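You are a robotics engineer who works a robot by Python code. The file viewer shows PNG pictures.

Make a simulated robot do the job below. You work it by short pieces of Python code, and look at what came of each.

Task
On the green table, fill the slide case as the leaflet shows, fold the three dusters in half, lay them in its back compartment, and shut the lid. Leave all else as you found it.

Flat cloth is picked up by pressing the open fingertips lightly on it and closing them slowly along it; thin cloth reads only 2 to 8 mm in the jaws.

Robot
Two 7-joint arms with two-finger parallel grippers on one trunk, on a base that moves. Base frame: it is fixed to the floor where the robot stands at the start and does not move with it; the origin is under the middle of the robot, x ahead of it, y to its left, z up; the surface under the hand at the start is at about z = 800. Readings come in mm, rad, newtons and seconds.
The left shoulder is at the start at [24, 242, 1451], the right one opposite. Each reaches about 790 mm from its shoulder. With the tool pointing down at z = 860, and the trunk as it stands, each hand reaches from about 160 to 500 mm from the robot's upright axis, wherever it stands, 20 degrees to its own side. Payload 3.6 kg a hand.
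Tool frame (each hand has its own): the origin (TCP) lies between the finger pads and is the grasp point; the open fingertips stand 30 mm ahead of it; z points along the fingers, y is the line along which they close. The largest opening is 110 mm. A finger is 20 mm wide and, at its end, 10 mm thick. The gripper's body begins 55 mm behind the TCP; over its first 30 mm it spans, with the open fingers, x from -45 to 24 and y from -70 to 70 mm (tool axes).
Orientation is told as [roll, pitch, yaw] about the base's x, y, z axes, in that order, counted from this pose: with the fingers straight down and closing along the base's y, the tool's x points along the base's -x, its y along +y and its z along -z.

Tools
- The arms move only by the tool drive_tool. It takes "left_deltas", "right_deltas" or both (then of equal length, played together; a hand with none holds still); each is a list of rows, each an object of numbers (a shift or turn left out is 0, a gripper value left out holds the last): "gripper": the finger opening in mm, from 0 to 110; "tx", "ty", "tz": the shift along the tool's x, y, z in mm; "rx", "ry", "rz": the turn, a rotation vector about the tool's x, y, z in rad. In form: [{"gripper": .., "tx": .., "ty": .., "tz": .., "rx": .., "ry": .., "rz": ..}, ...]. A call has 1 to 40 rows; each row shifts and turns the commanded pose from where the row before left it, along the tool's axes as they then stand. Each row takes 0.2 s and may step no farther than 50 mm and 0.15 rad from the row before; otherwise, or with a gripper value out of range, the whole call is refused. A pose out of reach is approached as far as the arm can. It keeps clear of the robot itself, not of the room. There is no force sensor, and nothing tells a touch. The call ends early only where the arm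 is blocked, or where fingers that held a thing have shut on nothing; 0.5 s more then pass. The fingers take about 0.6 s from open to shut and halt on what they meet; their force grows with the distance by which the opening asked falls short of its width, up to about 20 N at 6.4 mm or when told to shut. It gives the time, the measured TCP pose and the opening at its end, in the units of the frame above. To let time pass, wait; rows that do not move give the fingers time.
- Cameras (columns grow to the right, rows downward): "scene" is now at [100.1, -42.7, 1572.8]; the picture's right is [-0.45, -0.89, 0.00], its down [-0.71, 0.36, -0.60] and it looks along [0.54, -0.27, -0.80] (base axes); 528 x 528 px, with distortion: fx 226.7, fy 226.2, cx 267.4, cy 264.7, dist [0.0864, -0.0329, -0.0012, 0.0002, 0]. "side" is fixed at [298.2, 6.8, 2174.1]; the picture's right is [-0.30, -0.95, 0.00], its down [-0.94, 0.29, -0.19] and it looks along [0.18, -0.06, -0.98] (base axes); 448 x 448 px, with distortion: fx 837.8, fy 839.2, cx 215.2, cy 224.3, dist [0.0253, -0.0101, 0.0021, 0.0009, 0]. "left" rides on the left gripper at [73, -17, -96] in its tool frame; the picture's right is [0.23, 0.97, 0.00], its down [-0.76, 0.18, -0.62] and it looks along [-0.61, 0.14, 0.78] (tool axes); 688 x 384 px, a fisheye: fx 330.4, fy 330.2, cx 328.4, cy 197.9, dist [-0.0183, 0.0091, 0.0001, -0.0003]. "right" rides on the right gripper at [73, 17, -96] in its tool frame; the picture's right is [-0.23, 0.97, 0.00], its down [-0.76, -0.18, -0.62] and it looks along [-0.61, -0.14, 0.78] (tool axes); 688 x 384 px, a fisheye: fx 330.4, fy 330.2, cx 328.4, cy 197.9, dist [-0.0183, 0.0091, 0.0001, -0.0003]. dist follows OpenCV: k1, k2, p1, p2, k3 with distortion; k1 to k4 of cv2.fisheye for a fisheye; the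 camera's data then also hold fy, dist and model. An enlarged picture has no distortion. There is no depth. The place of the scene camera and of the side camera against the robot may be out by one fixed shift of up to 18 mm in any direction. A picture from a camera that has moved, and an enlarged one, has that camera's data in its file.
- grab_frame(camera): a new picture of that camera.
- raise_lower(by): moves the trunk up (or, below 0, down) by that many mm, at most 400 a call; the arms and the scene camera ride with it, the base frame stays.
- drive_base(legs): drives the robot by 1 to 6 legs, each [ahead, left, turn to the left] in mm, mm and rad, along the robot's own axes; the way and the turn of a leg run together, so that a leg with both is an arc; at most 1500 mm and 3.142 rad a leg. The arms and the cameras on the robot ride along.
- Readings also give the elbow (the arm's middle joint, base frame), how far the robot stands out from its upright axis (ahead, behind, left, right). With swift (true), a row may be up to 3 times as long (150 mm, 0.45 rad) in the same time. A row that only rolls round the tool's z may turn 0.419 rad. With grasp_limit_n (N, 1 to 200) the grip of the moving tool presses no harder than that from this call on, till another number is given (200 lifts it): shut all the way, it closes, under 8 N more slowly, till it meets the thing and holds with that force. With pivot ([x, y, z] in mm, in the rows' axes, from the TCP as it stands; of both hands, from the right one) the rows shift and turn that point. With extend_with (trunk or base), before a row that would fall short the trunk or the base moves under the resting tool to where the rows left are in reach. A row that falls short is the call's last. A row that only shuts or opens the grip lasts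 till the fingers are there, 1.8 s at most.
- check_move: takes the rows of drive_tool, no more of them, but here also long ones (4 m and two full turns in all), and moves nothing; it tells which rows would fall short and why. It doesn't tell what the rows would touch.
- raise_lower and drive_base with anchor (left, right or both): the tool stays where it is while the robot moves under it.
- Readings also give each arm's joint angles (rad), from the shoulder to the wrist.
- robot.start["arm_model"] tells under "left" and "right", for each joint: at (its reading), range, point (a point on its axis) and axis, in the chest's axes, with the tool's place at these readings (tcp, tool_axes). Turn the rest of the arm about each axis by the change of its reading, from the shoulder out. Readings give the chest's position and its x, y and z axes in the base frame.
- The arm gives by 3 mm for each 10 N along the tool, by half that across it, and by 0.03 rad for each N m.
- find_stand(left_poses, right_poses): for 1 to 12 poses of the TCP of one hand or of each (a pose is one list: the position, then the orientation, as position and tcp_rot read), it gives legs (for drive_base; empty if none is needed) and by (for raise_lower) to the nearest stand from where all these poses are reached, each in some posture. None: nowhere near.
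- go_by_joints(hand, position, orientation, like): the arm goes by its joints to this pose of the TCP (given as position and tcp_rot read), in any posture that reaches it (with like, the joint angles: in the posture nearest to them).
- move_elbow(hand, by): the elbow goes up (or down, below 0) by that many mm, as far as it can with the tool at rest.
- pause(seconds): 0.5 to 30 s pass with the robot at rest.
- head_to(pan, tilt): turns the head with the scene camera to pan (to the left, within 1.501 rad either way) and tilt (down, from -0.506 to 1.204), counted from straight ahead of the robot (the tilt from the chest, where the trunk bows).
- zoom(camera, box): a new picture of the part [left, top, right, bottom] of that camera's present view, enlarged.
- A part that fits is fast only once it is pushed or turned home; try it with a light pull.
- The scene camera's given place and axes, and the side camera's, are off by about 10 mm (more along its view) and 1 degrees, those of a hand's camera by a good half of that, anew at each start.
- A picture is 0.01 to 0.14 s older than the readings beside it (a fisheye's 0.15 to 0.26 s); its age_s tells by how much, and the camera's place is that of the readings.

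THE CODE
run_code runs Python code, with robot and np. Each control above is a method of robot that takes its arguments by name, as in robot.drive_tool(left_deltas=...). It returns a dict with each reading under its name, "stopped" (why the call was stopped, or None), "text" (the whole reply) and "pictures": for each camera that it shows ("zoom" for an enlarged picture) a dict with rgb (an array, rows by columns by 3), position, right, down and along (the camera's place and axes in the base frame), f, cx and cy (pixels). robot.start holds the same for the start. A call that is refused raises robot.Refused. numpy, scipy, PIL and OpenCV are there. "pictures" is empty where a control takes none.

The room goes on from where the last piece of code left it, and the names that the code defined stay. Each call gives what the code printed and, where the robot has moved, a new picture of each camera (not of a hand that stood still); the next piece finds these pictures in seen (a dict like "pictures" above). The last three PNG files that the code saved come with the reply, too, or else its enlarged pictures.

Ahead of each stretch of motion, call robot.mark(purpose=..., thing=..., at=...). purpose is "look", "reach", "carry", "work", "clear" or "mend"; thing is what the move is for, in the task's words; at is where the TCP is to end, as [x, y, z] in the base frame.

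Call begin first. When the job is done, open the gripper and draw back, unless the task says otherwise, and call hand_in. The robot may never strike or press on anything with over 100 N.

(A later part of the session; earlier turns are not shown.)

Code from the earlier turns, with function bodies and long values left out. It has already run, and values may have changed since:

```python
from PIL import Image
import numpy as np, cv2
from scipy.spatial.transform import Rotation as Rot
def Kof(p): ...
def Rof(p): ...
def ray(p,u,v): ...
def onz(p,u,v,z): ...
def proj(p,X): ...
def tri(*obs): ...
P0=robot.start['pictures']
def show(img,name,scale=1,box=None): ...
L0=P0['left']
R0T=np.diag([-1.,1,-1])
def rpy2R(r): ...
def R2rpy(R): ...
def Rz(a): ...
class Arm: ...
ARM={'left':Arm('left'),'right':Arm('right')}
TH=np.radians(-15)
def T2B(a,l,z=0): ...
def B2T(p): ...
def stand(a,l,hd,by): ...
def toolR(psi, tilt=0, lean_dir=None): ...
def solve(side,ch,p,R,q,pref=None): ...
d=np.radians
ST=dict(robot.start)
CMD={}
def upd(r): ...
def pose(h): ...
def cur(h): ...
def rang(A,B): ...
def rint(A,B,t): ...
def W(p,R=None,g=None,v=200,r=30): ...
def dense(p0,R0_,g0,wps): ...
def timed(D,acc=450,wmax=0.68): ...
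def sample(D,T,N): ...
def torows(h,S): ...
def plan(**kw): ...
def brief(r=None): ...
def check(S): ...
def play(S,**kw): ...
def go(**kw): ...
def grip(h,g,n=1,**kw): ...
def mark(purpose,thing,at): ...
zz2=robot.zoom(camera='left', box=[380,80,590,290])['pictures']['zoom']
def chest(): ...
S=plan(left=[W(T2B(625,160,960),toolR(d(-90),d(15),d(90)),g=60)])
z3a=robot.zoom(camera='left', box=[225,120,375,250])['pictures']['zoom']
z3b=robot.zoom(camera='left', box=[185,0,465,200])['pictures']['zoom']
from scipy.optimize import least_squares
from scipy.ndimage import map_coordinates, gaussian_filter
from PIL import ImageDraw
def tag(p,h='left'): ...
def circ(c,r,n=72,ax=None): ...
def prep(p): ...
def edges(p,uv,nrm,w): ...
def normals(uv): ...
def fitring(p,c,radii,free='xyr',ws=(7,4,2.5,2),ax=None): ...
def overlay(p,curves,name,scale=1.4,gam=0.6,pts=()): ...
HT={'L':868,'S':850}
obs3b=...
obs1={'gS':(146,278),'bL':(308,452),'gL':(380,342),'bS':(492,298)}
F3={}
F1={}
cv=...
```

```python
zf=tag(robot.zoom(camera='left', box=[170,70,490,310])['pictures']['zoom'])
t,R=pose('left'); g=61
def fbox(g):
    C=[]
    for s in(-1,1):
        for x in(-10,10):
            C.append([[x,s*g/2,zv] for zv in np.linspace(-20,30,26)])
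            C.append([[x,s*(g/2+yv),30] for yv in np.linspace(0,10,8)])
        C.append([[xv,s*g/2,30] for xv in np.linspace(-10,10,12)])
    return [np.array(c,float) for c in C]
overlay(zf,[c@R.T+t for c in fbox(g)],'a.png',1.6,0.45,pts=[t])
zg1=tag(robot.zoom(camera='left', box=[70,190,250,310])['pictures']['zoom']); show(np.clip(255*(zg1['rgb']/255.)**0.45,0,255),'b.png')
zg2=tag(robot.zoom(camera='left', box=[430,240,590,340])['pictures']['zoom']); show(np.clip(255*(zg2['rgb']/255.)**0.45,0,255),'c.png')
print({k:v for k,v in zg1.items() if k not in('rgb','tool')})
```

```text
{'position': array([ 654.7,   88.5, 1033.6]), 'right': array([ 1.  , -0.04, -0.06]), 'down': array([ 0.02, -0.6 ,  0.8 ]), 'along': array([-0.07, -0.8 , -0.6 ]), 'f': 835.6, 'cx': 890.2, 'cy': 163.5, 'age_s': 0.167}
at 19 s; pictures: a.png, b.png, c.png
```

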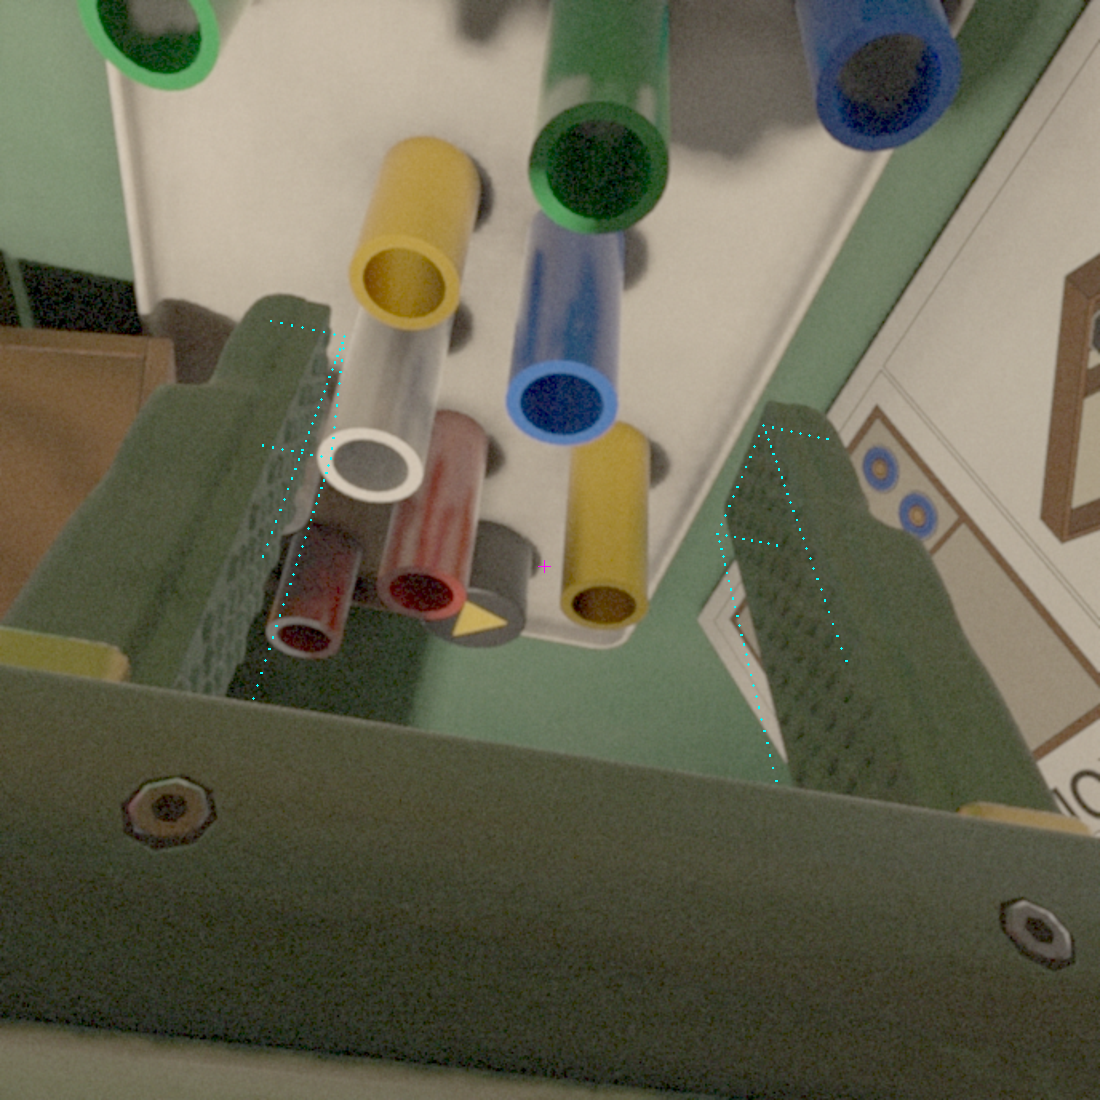

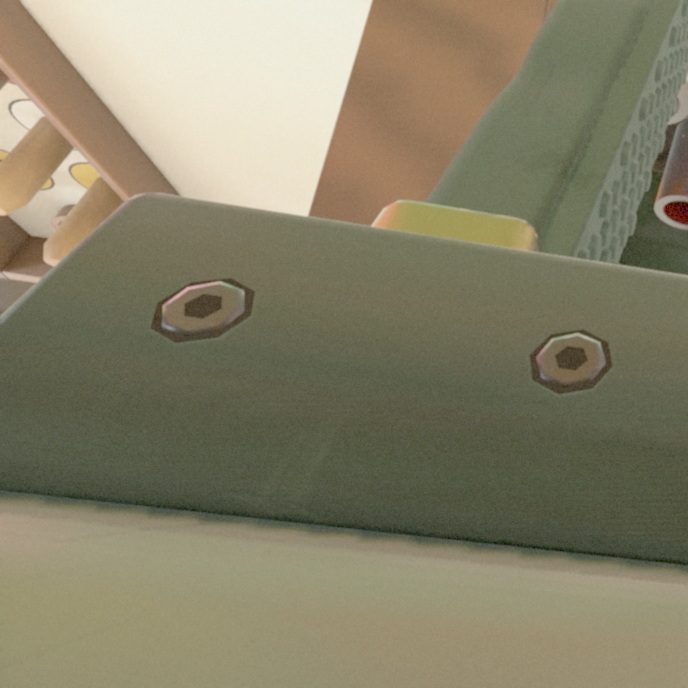

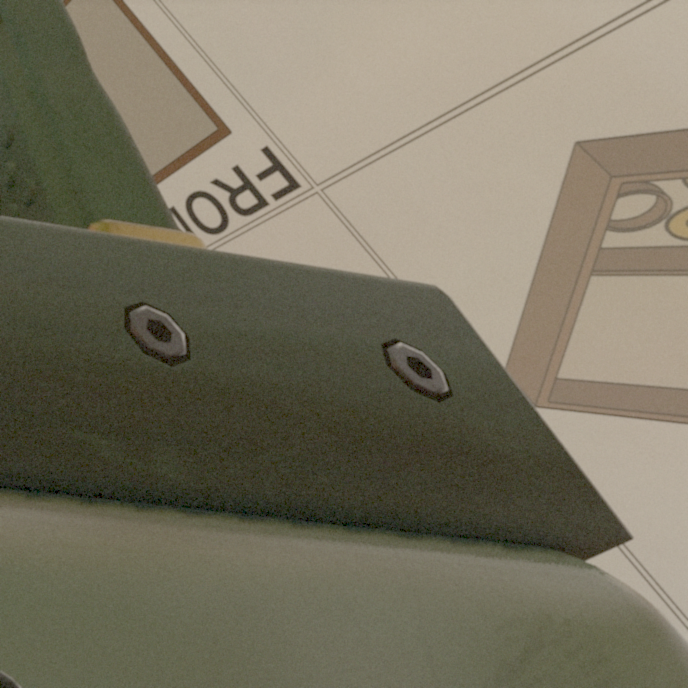

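```python
# nominal mounting (tool axes)
def mount(p):
    t,R=p['tool']; return R.T@(p['position']-t), R.T@Rof(p)
CN={'left':(np.array([72.6,-17.0,-96.0]),Rot.from_matrix(np.mean([mount(p)[1] for p in (z3b,zz2,L0)],0)).as_matrix())}
HE={'left':np.zeros(6),'right':np.zeros(6)}
def fix(p,h='left',x=None,dt=np.zeros(3)):
    x=HE[h] if x is None else x
    t,R=p['tool']; c,Rc=CN[h]; q=dict(p); RR=R@Rot.from_rotvec(x[3:]).as_matrix()@Rc
    q['position']=t+dt+R@(c+x[:3]); q['right'],q['down'],q['along']=RR.T
    if 'rgb' in p: q['img']=prep(p)
    return q
scr=[(zg1,203.5,306.5,-1,0),(zg1,571,358,-1,1),(zg2,158,330.5,1,1),(zg2,419.5,367.5,1,0)]
tips=[(330/1.6,306/1.6,[10,-30.5,30]),(765/1.6,402/1.6,[10,30.5,30]),(725/1.6,505/1.6,[-10,30.5,30])]
L0px={'gS':(311,156),'yS':(262.8,173),'wL':(232.4,170.8),'bL':(246,202),'gL':(286.3,214.3),'bS':(285,231)}
names=list(L0px)
def resid(x):
    he=x[:6]; ys=x[6:8]; sx,sz=x[8:10]; hL,hS=x[10:12]; XY=x[12:24].reshape(6,2); dts=x[24:30].reshape(2,3); r=[he[:3]/3,he[3:]/0.007,dts.ravel()/1.2]
    for p,u,v,s,i in scr:
        t,R=p['tool']; r.append((proj(fix(p,x=he),t+R@np.array([sx,s*ys[i],sz]))[0]-[u,v])/0.8)
    for u,v,X in tips:
        t,R=zf['tool']; r.append((proj(fix(zf,x=he),t+R@np.array(X,float))[0]-[u,v])/3)
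    a=fix(z3b,x=he); b=fix(zz2,x=he,dt=dts[0]); c=fix(L0,x=he,dt=dts[1])
    for k,xy in zip(names,XY):
        X=np.r_[xy,hL if k[1]=='L' else hS]
        r.append((proj(a,X)[0]-proj(z3b,F3[k][0])[0])/0.7)
        if k in F1: r.append((proj(b,X)[0]-proj(zz2,F1[k][0])[0])/0.7)
        r.append((proj(c,X)[0]-L0px[k])/0.5)
    return np.concatenate(r)
x0=np.r_[np.zeros(6),58,28,20,-60,868,848,np.array([F3[k][0][:2] for k in names]).ravel(),np.zeros(6)]
s=least_squares(resid,x0); print(s.x[:3],np.degrees(s.x[3:6]),s.x[6:12],s.x[24:]); print(s.fun)
print(np.sqrt(np.diag(np.linalg.inv(s.jac.T@s.jac)))[:12])
HE['left']=s.x[:6].copy(); HT={'L':s.x[10],'S':s.x[11]}
a=fix(z3b); ITEM={}
for k in F3:
    c=onz(a,*proj(z3b,F3[k][0])[0],HT[k[1]]); c,rr,e=fitring(a,c,[12.8,9.5],ws=(2,2)); ITEM[k]=c; print(k,B2T(c),rr)
overlay(a,[circ(np.r_[ITEM[k][:2],zv],12.6) for k in ITEM for zv in (803,)],'a.png')
overlay(fix(zf),[c@R.T+t for c in fbox(g)],'b.png',1.4,0.45,pts=[t])
```

```text
[-4.38  1.86  0.43] [ 0.11 -0.07  0.19] [ 45.67  25.03  23.74 -63.15 868.23 845.65] [ 0.31  0.81  0.21  0.54 -0.91  0.35]
[-1.46  0.62  0.14  0.28 -0.17  0.47  0.26  0.68  0.18  0.45 -0.76  0.29  0.03 -0.1  -0.03  0.07 -0.05  0.17  0.05 -0.13  1.51  0.12  0.24 -0.76 -1.14  1.26
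 -0.15  0.29 -0.12 -0.06  0.55  1.04  0.1   0.01  0.12 -0.31  0.19 -0.18 -0.12 -0.56 -0.11 -0.27 -0.1   0.2  -0.32  0.72 -0.25 -0.01  0.29  0.01 -0.34  0.11
  0.16  0.   -0.04 -0.23 -0.48 -0.89]
[0.76 0.48 1.11 0.   0.   0.   1.24 0.68 1.28 1.19 1.16 1.19]
gS [545.21 149.89 845.65] [12.9   9.54]
yS [597.94 103.37 845.65] [12.95  9.6 ]
wL [596.63  64.14 868.23] [13.25  9.45]
bL [638.14  97.29 868.23] [12.96  9.46]
gL [631.59 154.75 868.23] [12.83  9.62]
bS [682.68 171.74 845.65] [12.96  9.61]
yL [667.94  23.5  868.23] [12.88  9.43]
rL [615.19  13.48 868.23] [13.15  9.49]
rS [577.46 -59.6  845.65] [13.42  9.29]
at 19 s; pictures: a.png, b.png
```

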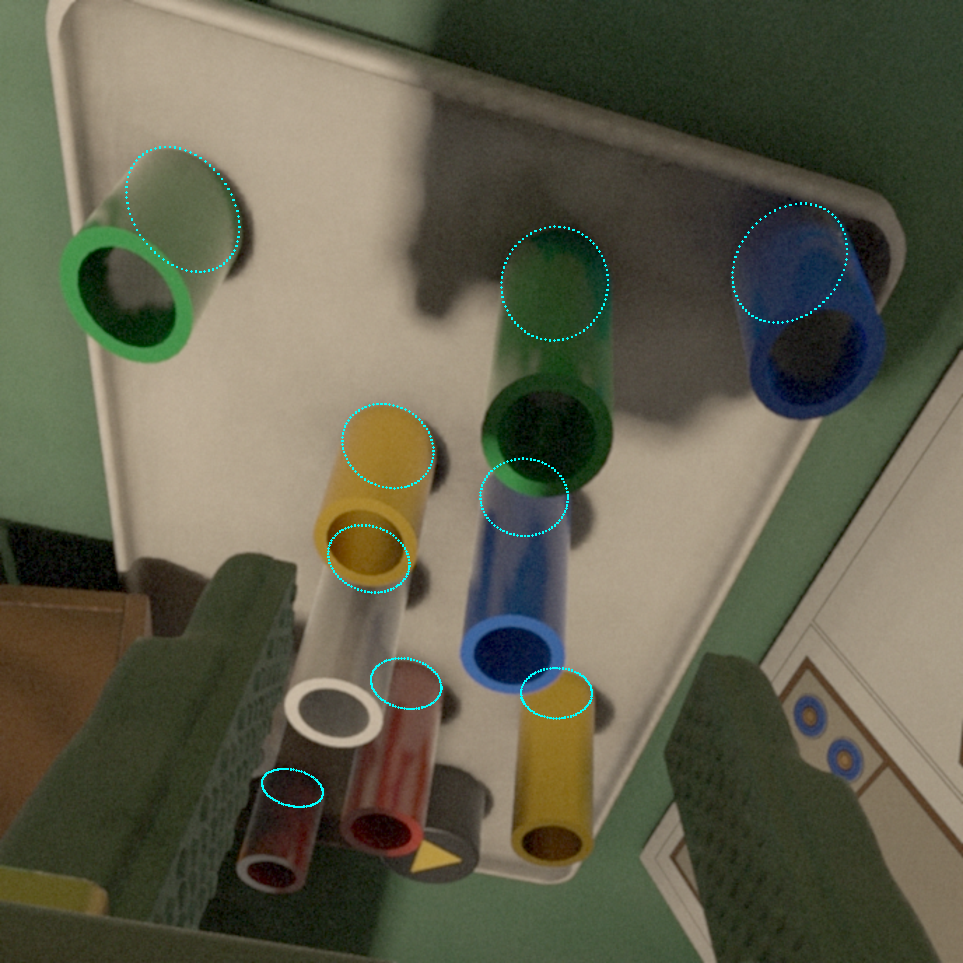

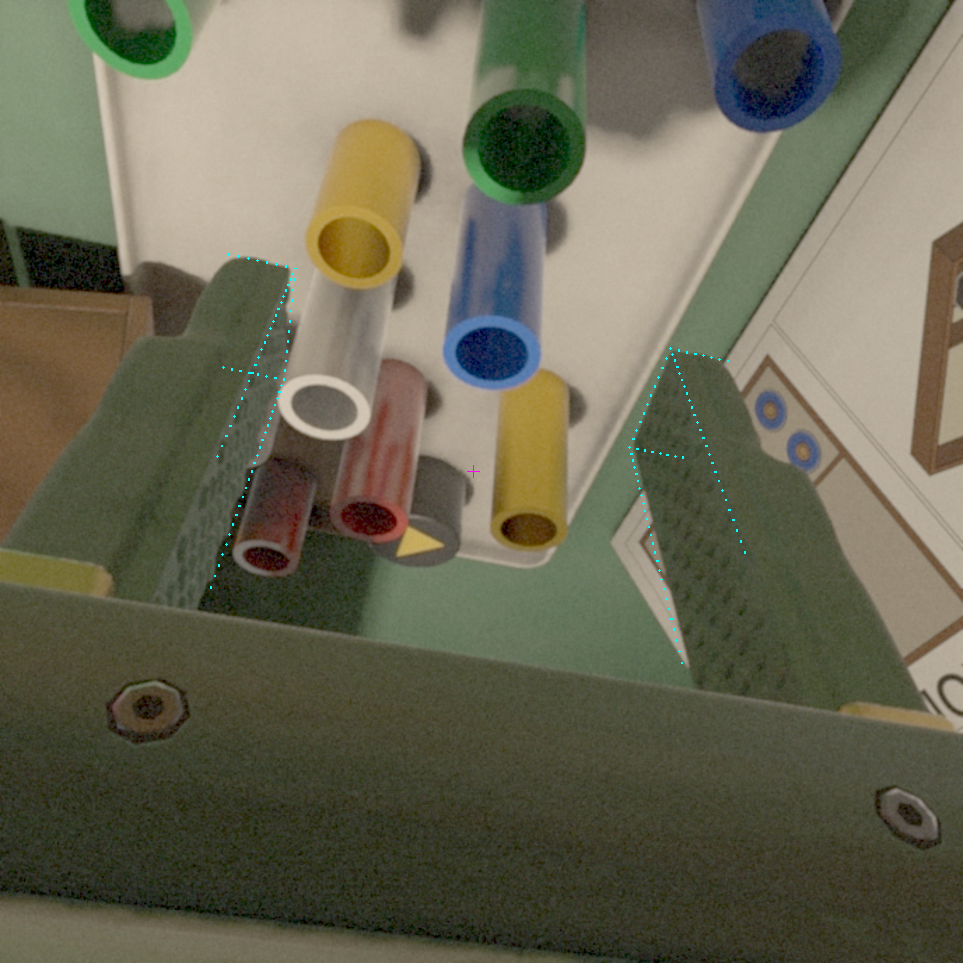

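```python
zr=robot.zoom(camera='scene', box=[345,200,485,340])['pictures']['zoom']
zs2=robot.zoom(camera='side', box=[70,80,270,280])['pictures']['zoom']
zl3=tag(robot.zoom(camera='left', box=[0,60,260,260])['pictures']['zoom'])
t,R=pose('right')
def boxpts(x0,x1,y0,y1,z0,z1,st=4):
    C=[]
    for x in(x0,x1):
        for y in(y0,y1): C+=[[x,y,z] for z in np.arange(z0,z1,st)]
        for z in(z0,z1): C+=[[x,y,z] for y in np.arange(y0,y1,st)]
    for y in(y0,y1):
        for z in(z0,z1): C+=[[x,y,z] for x in np.arange(x0,x1,st)]
    return np.array(C,float)
overlay(zr,[boxpts(-45,24,-70,70,-85,-55)@R.T+t,circ(t+R@[0,0,-190],42,ax=R[:,2]),circ(t+R@[0,0,-135],42,ax=R[:,2])],'a.png',1.8,0.7,pts=[t,t+R@[73,17,-96]])
t,R=pose('left')
overlay(zs2,[boxpts(-45,24,-70,70,-85,-55)@R.T+t,circ(t+R@[0,0,-190],42,ax=R[:,2])],'b.png',2,0.7,pts=[t,t+R@[73,-17,-96]])
show(np.clip(255*(zl3['rgb']/255.)**0.6,0,255),'c.png',1.3)
```

```text
at 19 s; pictures: a.png, b.png, c.png
```

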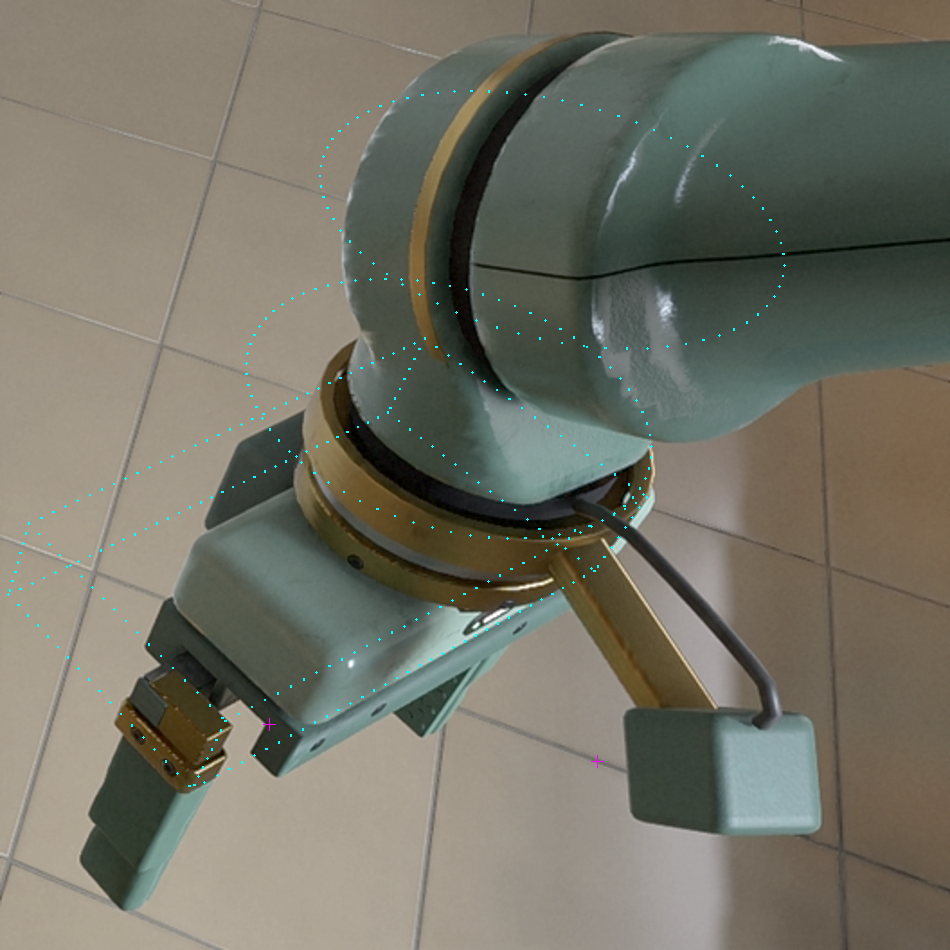

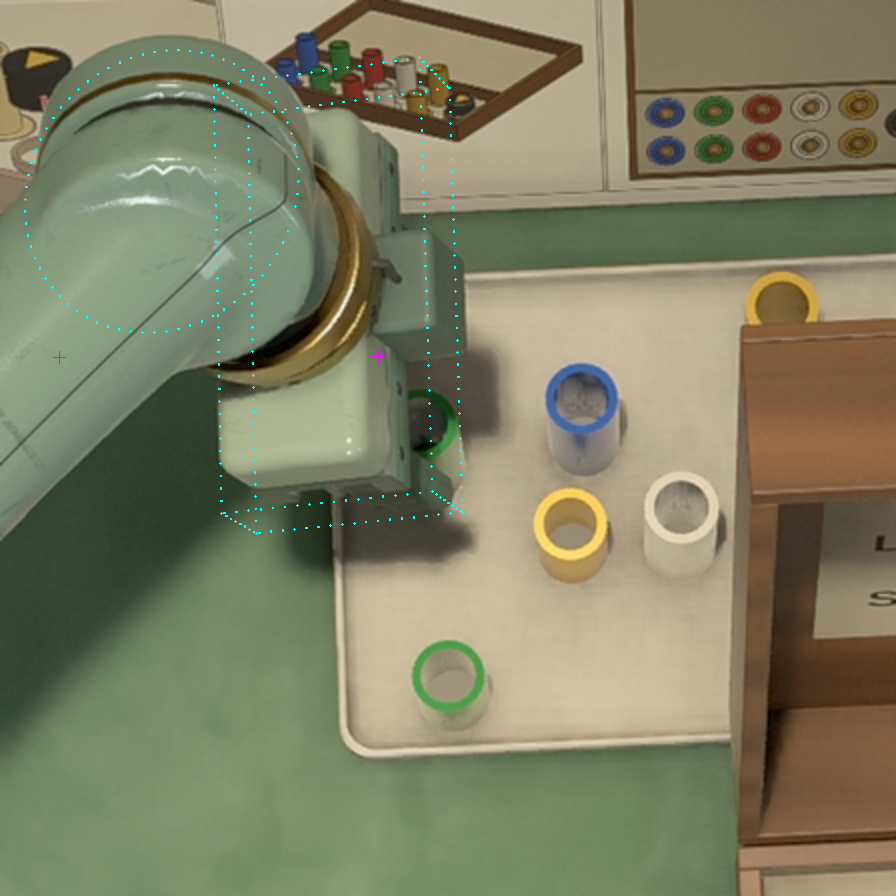

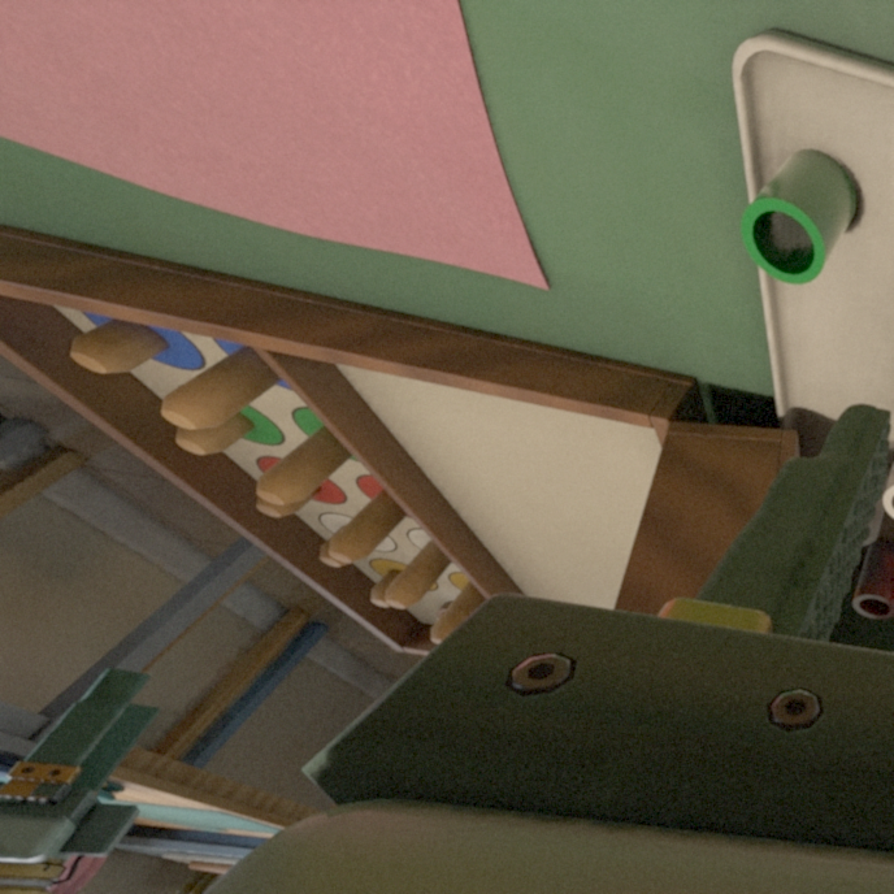

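```python
a=fix(zl3)
def onl(p,u,v,l):
    o,dd=ray(p,u,v); o=B2T(o); dd=B2T(dd); return o+dd*(l-o[1])/dd[1]
cb=B2T(onz(a,698/1.3,381/1.3,800)); print('case back-left bottom',cb, B2T(onz(a,5/1.3,228/1.3,800)))
for n,(u,v) in dict(hinge=(668,424),lidout=(797,433),lidrim=(617,610),rim=(5,281),rim2=(650,415),lidout2=(798,458)).items(): print(n,onl(a,u/1.3,v/1.3,cb[1]))
print('trayFL',B2T(onz(a,735/1.3,60/1.3,808)),'pinkBR',B2T(onz(a,549/1.3,288/1.3,801)))
# side camera offset from the slide tops
for k,(u,v) in dict(gS=(448,676),yS=(571,524),wL=(681,508),bL=(582,398),yL=(783,305)).items(): print(k,B2T(ITEM[k])-B2T(onz(zs2,u/2,v/2,ITEM[k][2])))
for n,(u,v) in dict(top_out=(742,326),top_rim=(752,497)).items():
    for zv in (1070,1090,1110,1130): print(n,B2T(onz(zs2,u/2,v/2,zv)))
a=fix(z3a)
c,rr,e=fitring(a,onz(a,526/1.4,646/1.4,830),[17.5],ws=(5,3,2)); print('puck',B2T(c),rr,e)
overlay(a,[circ(c,rr[0]),circ(np.r_[c[:2],804],rr[0]),circ(T2B(566,12,845.6),13),circ(T2B(566,12,804),13)],'a.png',1.4,0.5)
print('arrow',[B2T(onz(a,u/1.4,v/1.4,830)) for u,v in [(597,654),(511,612),(485,682)]])
b=fix(z3b); print('leaflet bottom',B2T(onz(b,640/1.4,858/1.4,800)),B2T(onz(b,960/1.4,352/1.4,800)))
```

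```text
case back-left bottom [480.29  47.63 800.  ] [203.18  51.72 800.  ]
hinge [479.49  47.63 832.85]
lidout [533.76  47.63 821.9 ]
lidrim [500.79  47.63 929.76]
rim [223.64  47.63 826.71]
rim2 [470.33  47.63 829.45]
lidout2 [538.75  47.63 838.02]
trayFL [523.03 182.47 808.  ] pinkBR [427.03  82.12 801.  ]
gS [7.72 4.18 0.  ]
yS [6.32 4.1  0.  ]
wL [6.05 4.6  0.  ]
bL [5.52 4.06 0.  ]
yL [3.88 4.11 0.  ]
top_out [ 599.61   42.15 1070.  ]
top_out [ 593.93   42.9  1090.  ]
top_out [ 588.26   43.66 1110.  ]
top_out [ 582.58   44.41 1130.  ]
top_rim [ 546.03   41.71 1070.  ]
top_rim [ 541.33   42.47 1090.  ]
top_rim [ 536.62   43.23 1110.  ]
top_rim [ 531.92   43.99 1130.  ]
puck [637.18 -52.49 830.  ] [19.37] 0.3444614462831752
arrow [array([649.86, -50.24, 830.  ]), array([632.85, -41.88, 830.  ]), array([631.55, -65.65, 830.  ])]
leaflet bottom [731.98 -69.12 800.  ] [733.01 162.53 800.  ]
at 19 s; pictures: a.png
```

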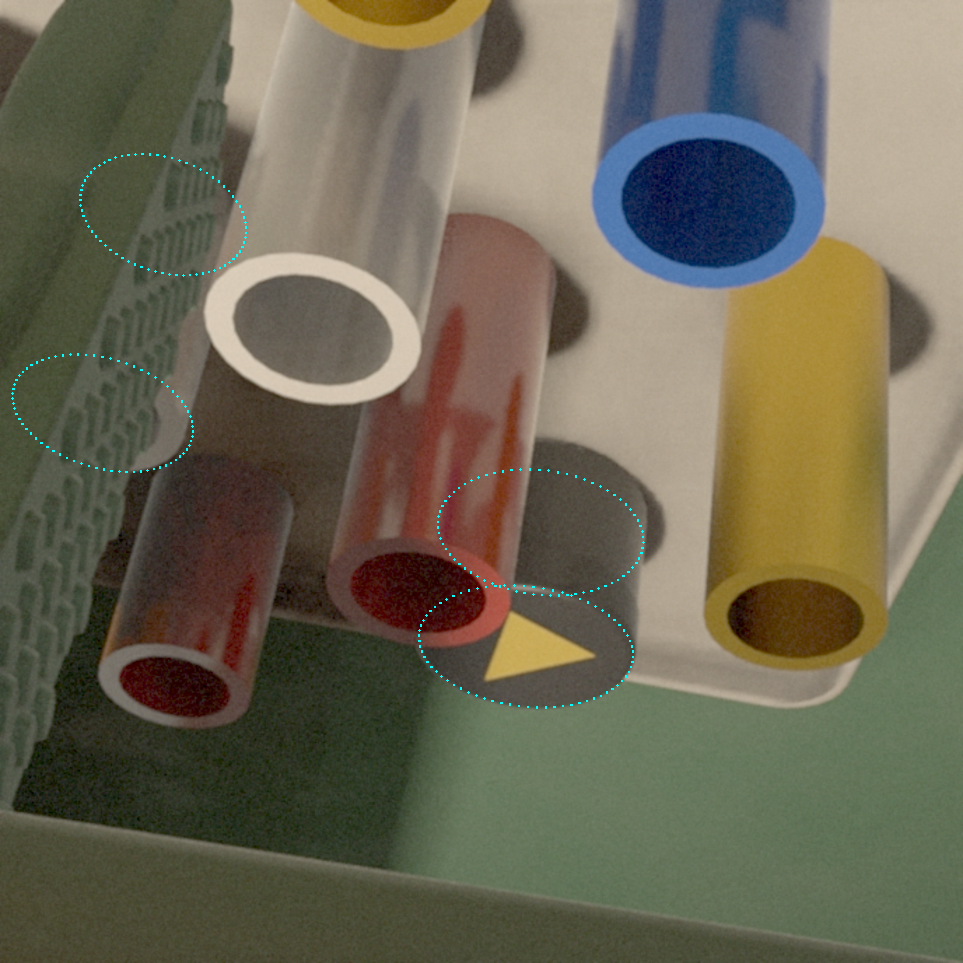

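```python
ITEM['wS']=T2B(565,12,845.6); ITEM['puck']=T2B(636,-44,836)
LOC={k:B2T(v) for k,v in ITEM.items()}   # table-frame top centres of all loose parts
def sdbox(P,c,h,R=None):
    q=P-c
    if R is not None: q=q@R
    q=np.abs(q)-h; return np.linalg.norm(np.maximum(q,0),axis=1)+np.minimum(q.max(1),0)
def sdcyl(P,top,r,z0=800):
    q=np.stack([np.hypot(P[:,0]-top[0],P[:,1]-top[1])-r,P[:,2]-top[2]],1); return np.linalg.norm(np.maximum(q,0),axis=1)+np.minimum(q.max(1),0)
def Ry(a): return Rot.from_rotvec([0,a,0]).as_matrix()
LIDR=Ry(d(12)); LIDC=np.array([479.5,-117,831])+LIDR@np.array([28,0,148])
LEAFR=Ry(d(42)); LEAFC=np.array([732,148,800])+LEAFR@np.array([3,0,155])
def surf(x0,x1,y0,y1,z0,z1,st=8):
    g=[np.linspace(a_,b_,max(2,int(np.ceil((b_-a_)/st))+1)) for a_,b_ in((x0,x1),(y0,y1),(z0,z1))]
    G=np.stack(np.meshgrid(*g,indexing='ij'),-1).reshape(-1,3)
    m=np.isclose(G[:,0],x0)|np.isclose(G[:,0],x1)|np.isclose(G[:,1],y0)|np.isclose(G[:,1],y1)|np.isclose(G[:,2],z0)|np.isclose(G[:,2],z1); return G[m]
BODY=np.vstack([surf(-24,24,-60,60,-115,-55,10),surf(-45,-24,-21,21,-110,-55,10)]+[circ([0,0,zv],43,24) for zv in(-115,-135)])
def handpts(g,h='left'):
    F=[]
    for s_ in(-1,1):
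        for (t_,x_,z0,z1) in((10,10,8,30),(15,12,-45,8),(17,15,-55,-45)):
            y0,y1=sorted([s_*g/2,s_*(g/2+t_)]); F.append(surf(-x_,x_,y0,y1,z0,z1,7))
    P=np.vstack(F+[BODY]); P=np.c_[P,np.zeros(len(P))]; sy=-1 if h=='left' else 1
    return np.vstack([P,[[78,18*sy,-106,26],[58,13*sy,-120,14],[0,0,-190,49],[0,0,-160,43]]])
def obst(P,skip=()):
    o={'lid':sdbox(P,LIDC,np.array([28,165,148]),LIDR),'leaf':sdbox(P,LEAFC,np.array([3,217,155]),LEAFR),'table':sdbox(P,np.array([520,175,780]),np.array([380,460,24])),
       'fridge':np.minimum(sdbox(P,np.array([700,-700,900]),np.array([360,355,900])),sdcyl(P,[285,-370,1160],14)),'wall':670-P[:,1],
       'rim':np.min([sdbox(P,np.array(c_),np.array(h_)) for c_,h_ in(([332,44,815],[148,4,16]),([332,-279,815],[148,4,16]),([188,-117,815],[4,165,16]),([476,-117,815],[4,165,16]),([305,-117,812],[3,165,15]))],0)}
    for k,v in LOC.items():
        if k not in skip: o[k]=sdcyl(P,v,19 if k=='puck' else 13)
    return o
RT=Rz(-TH)
def clear(p,R,g,q=None,skip=(),h='left',ch=None):
    H=handpts(g,h); P=(H[:,:3]@R.T+p); rad=H[:,3]
    if q is not None:
        ch=ch or chest(); J=ARM[h].fk(q)[2]@ch[1].T+ch[0]; t=np.linspace(0,1,12)[:,None]
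        P=np.vstack([P,J[3]*(1-t)+J[5]*t,J[1]*(1-t)+J[3]*t]); rad=np.r_[rad,[43]*12,[52]*12]
    o=obst(P@RT.T,skip); m={k:float((v-rad).min()) for k,v in o.items()}
    k=min(m,key=m.get); return m[k],k,m
def gR(psi,tilt=0): return Rz(TH+d(psi))@R0T@Ry(-d(tilt))   # tilt>0: top leans to the camera's side
print(B2T(-gR(-90,15)[:,2]))
def gpose(top,psi,tilt,depth=13,zt=15):
    R=gR(psi,tilt); return np.array(top)-[0,0,depth]-R[:,2]*zt,R
def swivel(h,p,R,q,ch,n=9):
    out=[]
    for dq in np.linspace(-1.0,1.0,n):
        pref=np.array(q,float); pref[2]+=dq; pref[0]-=dq*0.5
        qq,e1,e2=solve(h,ch,p,R,pref,pref=None)
        if e1<1 and e2<0.01: out.append(qq)
    return out
qn=np.array(ST['left_joint angles']); ch=chest()
order=['gL','bL','wL','yL','rL','gS','bS','yS','wS','rS','puck']
for i,k in enumerate(order):
    if i<1 or k in('gS','bS','yS'): continue
    print(k)
    for tilt in(0,10,20,30,40,50,-20,-30,-40,-50):
        best=None
        for ld in(40,55,70,90,110):
            psi=ld-180 if tilt>=0 else ld
            p,R=gpose(ITEM[k],psi,tilt); c0=clear(p,R,44,skip=order[:i+1])
            if c0[0]<3: continue
            qs=qn.copy(); qs[6]+=d(psi+90)
            for qq in swivel('left',p,R,qs,ch,5):
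                c=clear(p,R,44,qq,skip=order[:i+1]); sc_=min(c[2]['lid'],c[0]*3)
                if best is None or sc_>best[0]: best=(sc_,psi,c[:2],round(c[2]['lid']),qq,B2T(ch[0]+ch[1]@ARM['left'].fk(qq)[2][3]).round())
        if best: print('  tilt',tilt,'psi',best[1],round(best[2][0]),best[2][1],'lid',best[3],best[4],best[5])
```

```text
[-0.    0.26  0.97]
bL
  tilt 0 psi -140 4 yS lid 22 [ 1.32  1.05 -1.4   1.39  1.9  -1.63 -0.98] [ 458.  314. 1125.]
wL
  tilt 10 psi -90 4 lid lid 4 [ 1.26  1.13 -1.38  1.6   1.86 -1.42 -0.08] [ 448.  339. 1125.]
  tilt 20 psi -125 7 rL lid 16 [ 1.25  1.1  -1.36  1.41  2.17 -1.47 -0.91] [ 450.  331. 1120.]
  tilt 30 psi -110 12 rL lid 24 [ 1.15  1.18 -1.31  1.44  2.25 -1.24 -0.89] [ 437.  357. 1119.]
  tilt 40 psi -110 11 rL lid 22 [ 1.08  1.19 -1.28  1.35  2.48 -1.21 -1.12] [ 432.  361. 1112.]
  tilt 50 psi -110 11 rL lid 21 [ 1.01  1.17 -1.25  1.25  2.74 -1.24 -1.33] [ 430.  360. 1102.]
  tilt -20 psi 90 16 lid lid 16 [ 1.19  1.21 -1.34  1.62  1.9  -1.19  2.88] [ 436.  362. 1126.]
  tilt -30 psi 90 16 lid lid 16 [ 1.11  1.27 -1.31  1.62  2.01 -0.98  2.64] [ 425.  380. 1127.]
  tilt -40 psi 70 11 rL lid 22 [ 1.08  1.19 -1.28  1.35  2.48 -1.21  2.02] [ 432.  361. 1112.]
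  tilt -50 psi 70 11 rL lid 21 [ 1.01  1.17 -1.25  1.25  2.74 -1.24  1.81] [ 430.  360. 1102.]
yL
  tilt 0 psi -140 -2 lid lid -2 [ 1.37  0.78 -1.38  1.06  1.9  -1.68 -1.02] [ 473.  231. 1113.]
  tilt 10 psi -125 14 rL lid 25 [ 1.35  0.8  -1.34  0.98  2.05 -1.64 -0.92] [ 472.  237. 1111.]
  tilt 20 psi -140 19 rL lid 38 [ 1.37  0.69 -1.33  0.66  2.29 -1.78 -1.34] [ 473.  203. 1109.]
  tilt 30 psi -125 10 rL lid 69 [ 1.32  0.75 -1.28  0.65  2.43 -1.71 -1.24] [ 470.  223. 1101.]
  tilt 40 psi -110 4 rL lid 66 [ 1.21  0.87 -1.22  0.81  2.53 -1.49 -1.16] [ 461.  267. 1090.]
  tilt 50 psi -90 5 rL lid 53 [ 1.    1.05 -1.13  1.13  2.52 -1.   -1.11] [ 439.  329. 1082.]
  tilt -20 psi 40 19 rL lid 38 [ 1.37  0.69 -1.33  0.66  2.29 -1.78  1.8 ] [ 473.  203. 1109.]
  tilt -30 psi 55 10 rL lid 69 [ 1.32  0.75 -1.28  0.65  2.43 -1.71  1.91] [ 470.  223. 1101.]
  tilt -40 psi 70 4 rL lid 66 [ 1.21  0.87 -1.22  0.81  2.53 -1.49  1.98] [ 461.  267. 1090.]
  tilt -50 psi 90 5 rL lid 53 [ 1.    1.05 -1.13  1.13  2.52 -1.    2.03] [ 439.  329. 1082.]
rL
  tilt 10 psi -140 -5 lid lid -5 [ 1.34  0.88 -1.38  1.25  2.04 -1.65 -0.97] [ 469.  261. 1112.]
  tilt 20 psi -140 11 puck lid 23 [ 1.32  0.86 -1.36  1.12  2.24 -1.66 -1.13] [ 468.  258. 1108.]
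  tilt 30 psi -140 10 wS lid 36 [ 1.3   0.82 -1.35  0.94  2.45 -1.73 -1.27] [ 468.  247. 1102.]
  tilt 40 psi -140 10 wS lid 40 [ 1.29  0.74 -1.34  0.68  2.68 -1.88 -1.37] [ 468.  223. 1094.]
  tilt 50 psi -125 6 wS lid 36 [ 1.18  0.85 -1.26  0.79  2.8  -1.69 -1.33] [ 459.  262. 1081.]
  tilt -20 psi 55 5 wS lid 9 [ 1.29  0.93 -1.34  1.23  2.16 -1.52  2.25] [ 464.  280. 1109.]
  tilt -30 psi 40 10 wS lid 22 [ 1.3   0.82 -1.35  0.94  2.45 -1.73  1.88] [ 468.  247. 1102.]
  tilt -40 psi 40 10 wS lid 40 [ 1.29  0.74 -1.34  0.68  2.68 -1.88  1.77] [ 468.  223. 1094.]
  tilt -50 psi 55 6 wS lid 36 [ 1.18  0.85 -1.26  0.79  2.8  -1.69  1.81] [ 459.  262. 1081.]
wS
rS
  tilt 40 psi -140 2 lid lid 2 [ 1.25  0.65 -1.32  0.79  2.55 -1.7  -1.31] [ 462.  196. 1077.]
  tilt 50 psi -140 5 lid lid 5 [ 1.25  0.52 -1.3   0.45  2.8  -1.92 -1.42] [ 454.  159. 1068.]
  tilt -40 psi 40 2 lid lid 2 [ 1.25  0.65 -1.32  0.79  2.55 -1.7   1.83] [ 462.  196. 1077.]
  tilt -50 psi 40 5 lid lid 5 [ 1.25  0.52 -1.3   0.45  2.8  -1.92  1.72] [ 454.  159. 1068.]
puck
  tilt 0 psi -140 -52 lid lid -52 [ 1.34  0.61 -1.41  1.    1.83 -1.62 -0.93] [ 467.  182. 1095.]
at 19 s; pictures: none, as the robot has not moved
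```

```python
zk=tag(robot.zoom(camera='left', box=[185,0,275,60])['pictures']['zoom'])
zk2=tag(robot.zoom(camera='left', box=[405,0,475,70])['pictures']['zoom'])
zk3=tag(robot.zoom(camera='left', box=[335,175,395,235])['pictures']['zoom'])
def lineT(p0,p1,n=40): return np.array([T2B(*(np.array(p0)*(1-t)+np.array(p1)*t)) for t in np.linspace(0,1,n)])
overlay(fix(zk),[],'a.png',1.3,0.5); overlay(fix(zk2),[],'b.png',1.3,0.4); overlay(fix(zk3),[],'c.png',1.3,0.6)
```

```text
at 19 s; pictures: a.png, b.png, c.png
```

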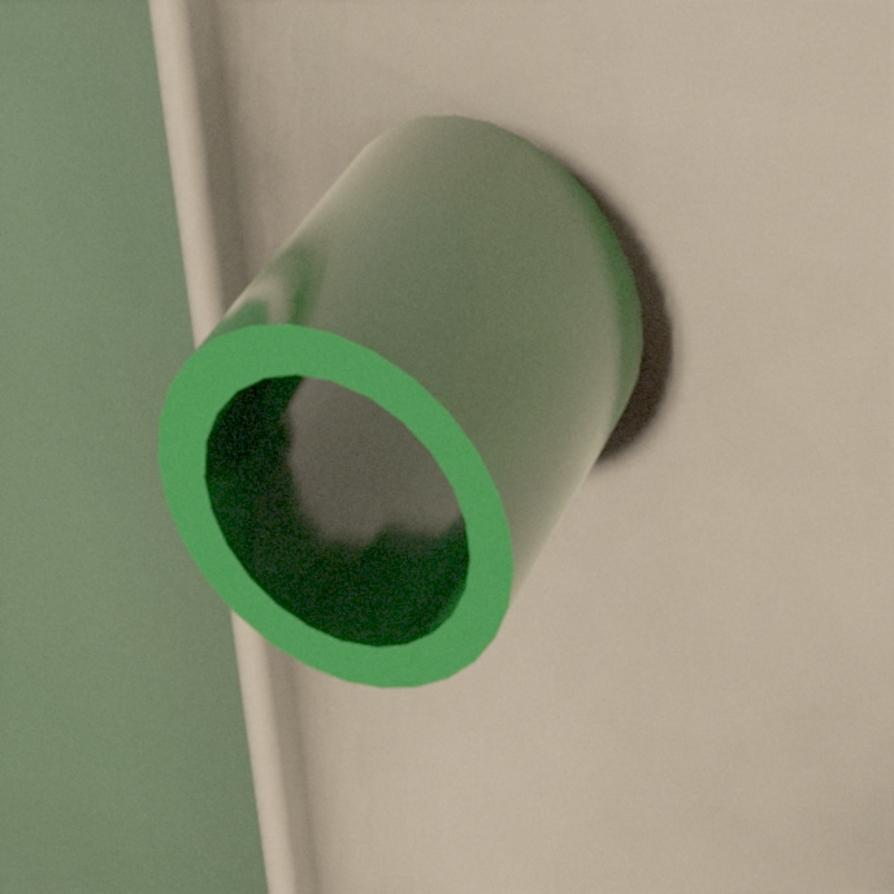

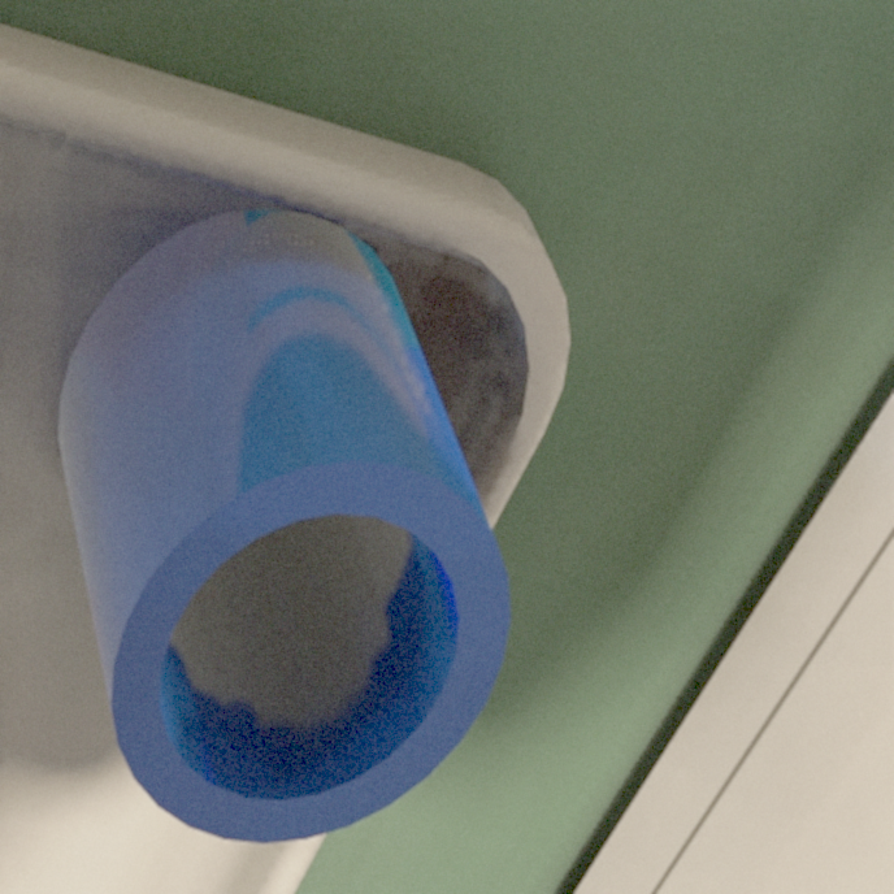

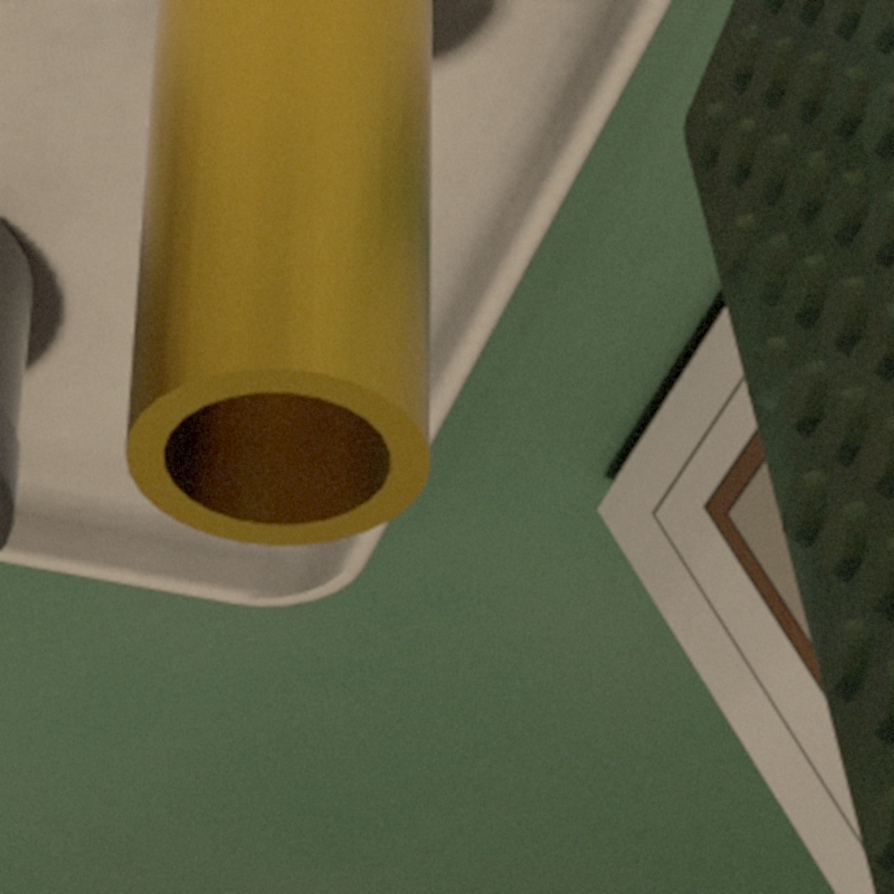

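```python
print('rim',B2T(onz(fix(zk2),0,120/1.3,812)),B2T(onz(fix(zk2),0,70/1.3,812)),B2T(onz(fix(zk2),0,27/1.3,802)))
mark('reach','long green slide',T2B(631.6,154.8,877))
r=upd(robot.drive_base(legs=[[-33,44,0]],anchor='left')); CMD.clear(); brief()
def zoomat(X,half=45,h='left'):
    p=dict(robot.grab_frame(camera=h)['pictures'][h]) if False else None
    t,R=pose(h); base=dict(P0[h]); base['tool']=(t,R); base.pop('rgb'); base.pop('img',None); u,v=proj(fix(base,h),X)[0]
    u0=float(np.clip(u-half,0,688-2*half)); v0=float(np.clip(v-half,0,384-2*half))
    z=robot.zoom(camera=h,box=[int(u0),int(v0),int(u0+2*half),int(v0+2*half)])['pictures']['zoom']
    return fix(tag(z,h),h)
def meas(k,p=None,name=None,half=60):
    p=p or zoomat(ITEM[k],half)
    c,rr,e=fitring(p,ITEM[k],[13,9.5],free='xy',ws=(16,10,6,3,2)); c2,_,e2=fitring(p,c,[13,9.5],free='xyz',ws=(3,2))
    print(k,'at z fixed',B2T(c),round(e,2),'free',B2T(c2),round(e2,2),'shift',B2T(c-ITEM[k]))
    if name: overlay(p,[circ(c,13),circ(c,9.5)],name,1.0,0.5)
    return c
c=meas('gL',name='a.png')
```

```text
rim [656.6  187.07 812.  ] [655.43 189.85 812.  ] [656.38 189.56 802.  ]
left T [625.5 160.  959.9] rpy [ 0.   -0.26 -1.84] g 61.0 q [ 0.87  1.13 -0.58  1.59  2.02 -1.9  -0.05] elbT [ 427.  416. 1096.]
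right T [ -37.9 -304.8  895.8] rpy [-0.    0.13 -0.91] g 110.0 q [-0.08  1.54 -0.25  2.5   1.78 -1.68  1.48] elbT [-287. -388. 1165.]
t 21.2 stopped None chest [30.1, 76.6, 1192.1] base [-3.7, 115.9, -0.904]
gL at z fixed [630.29 155.46 868.23] 0.53 free [630.26 155.56 868.4 ] 0.53 shift [-1.3   0.71  0.  ]
at 21 s; pictures: scene, right, side, a.png
```

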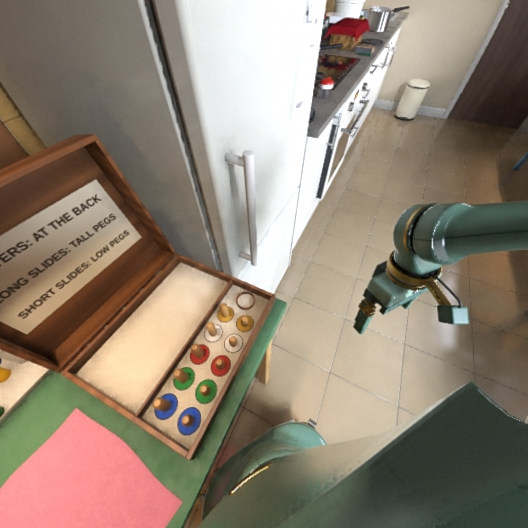

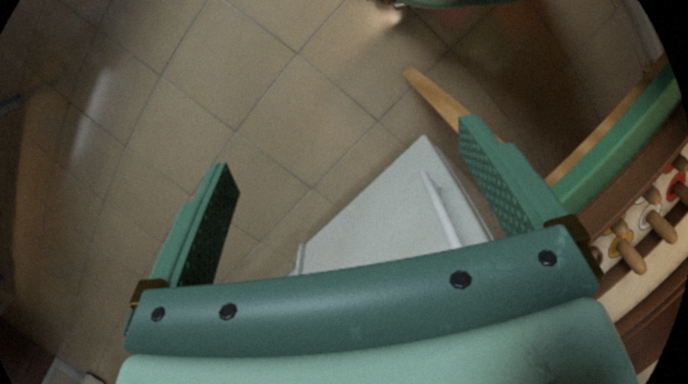

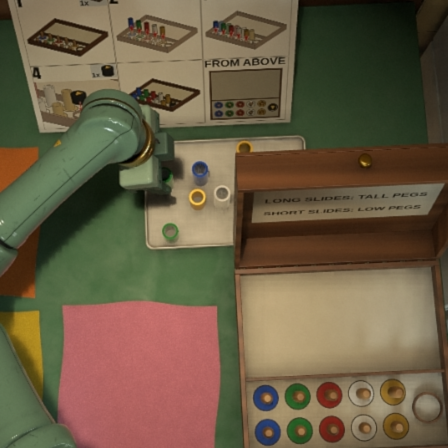

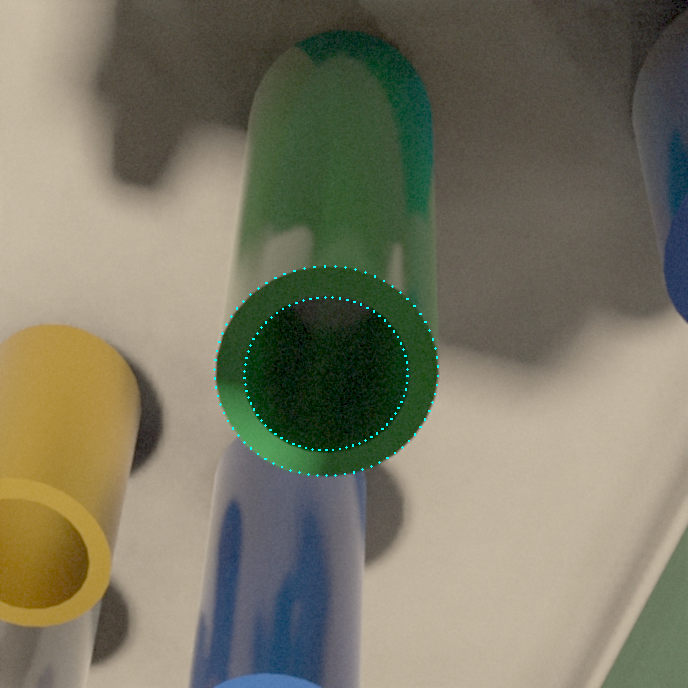

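```python
ITEM['gL']=c; LOC['gL']=B2T(c)
def pathclear(S,h='left',skip=(),verbose=True):
    q=np.array(ST[h+'_joint angles']); ch=chest(); worst=(1e9,); wl=1e9; wf=1e9; e=0
    for i,(p,R,g) in enumerate(S[h]):
        q,e1,e2=solve(h,ch,p,R,q); e=max(e,e1); m,k,o=clear(p,R,g,q,skip,h); wl=min(wl,o['lid']); wf=min(wf,o['fridge'])
        if m<worst[0]: worst=(round(m,1),k,i)
    if verbose: print('clearance',worst,'lid',round(wl),'fridge',round(wf),'ikerr',round(e,1),'q end',q)
    return worst[0]
Rg=gR(-90); pg=ITEM['gL']+[0,0,9]
S=plan(left=[W(pg+[0,0,45],Rg,g=44,v=120,r=15),W(pg,v=80)])
pathclear(S,skip=['gL'])
r=play(S)
r=grip('left',0); brief()
def held(h='left',L=64,name=None,guess=None):
    # fit the held slide's top rim (axis along the tool's z); returns its centre in tool axes
    t,R=pose(h); X=t+R@(np.array([0,0,9.]) if guess is None else guess); p=zoomat(X,75,h)
    c,_,e=fitring(p,X,[13,9.5],free='xyz',ws=(16,10,6,3,2),ax=R[:,2]); 
    o=R.T@(c-t); print('held top in tool',o,round(e,2))
    if name: overlay(p,[circ(c,13,ax=R[:,2]),circ(c,9.5,ax=R[:,2]),circ(c+R[:,2]*L,13,ax=R[:,2])],name,1.2,0.5)
    return o
o=held(name='a.png')
```

```text
clearance (8.5, 'bS', 5) lid 65 fridge 451 ikerr 0.0 q end [ 0.9   0.96 -0.74  1.45  1.79 -2.    0.01]
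left rows 6 err [-0.2 -0.  -0. ] 0.003
grip left 24.4 None
left T [630.5 155.7 877.8] rpy [ 0.    0.   -1.83] g 24.4 q [ 0.91  0.97 -0.74  1.45  1.79 -1.99  0.01] elbT [ 436.  371. 1065.]
right T [ -37.8 -305.2  895.6] rpy [-0.    0.13 -0.91] g 110.0 q [-0.08  1.54 -0.25  2.5   1.78 -1.68  1.48] elbT [-287. -388. 1165.]
t 23.8 stopped None chest [30.3, 76.0, 1191.8] base [-3.7, 115.7, -0.904]
held top in tool [ 0.3  -0.06  8.87] 0.66
at 24 s; pictures: scene, left, side, a.png
```

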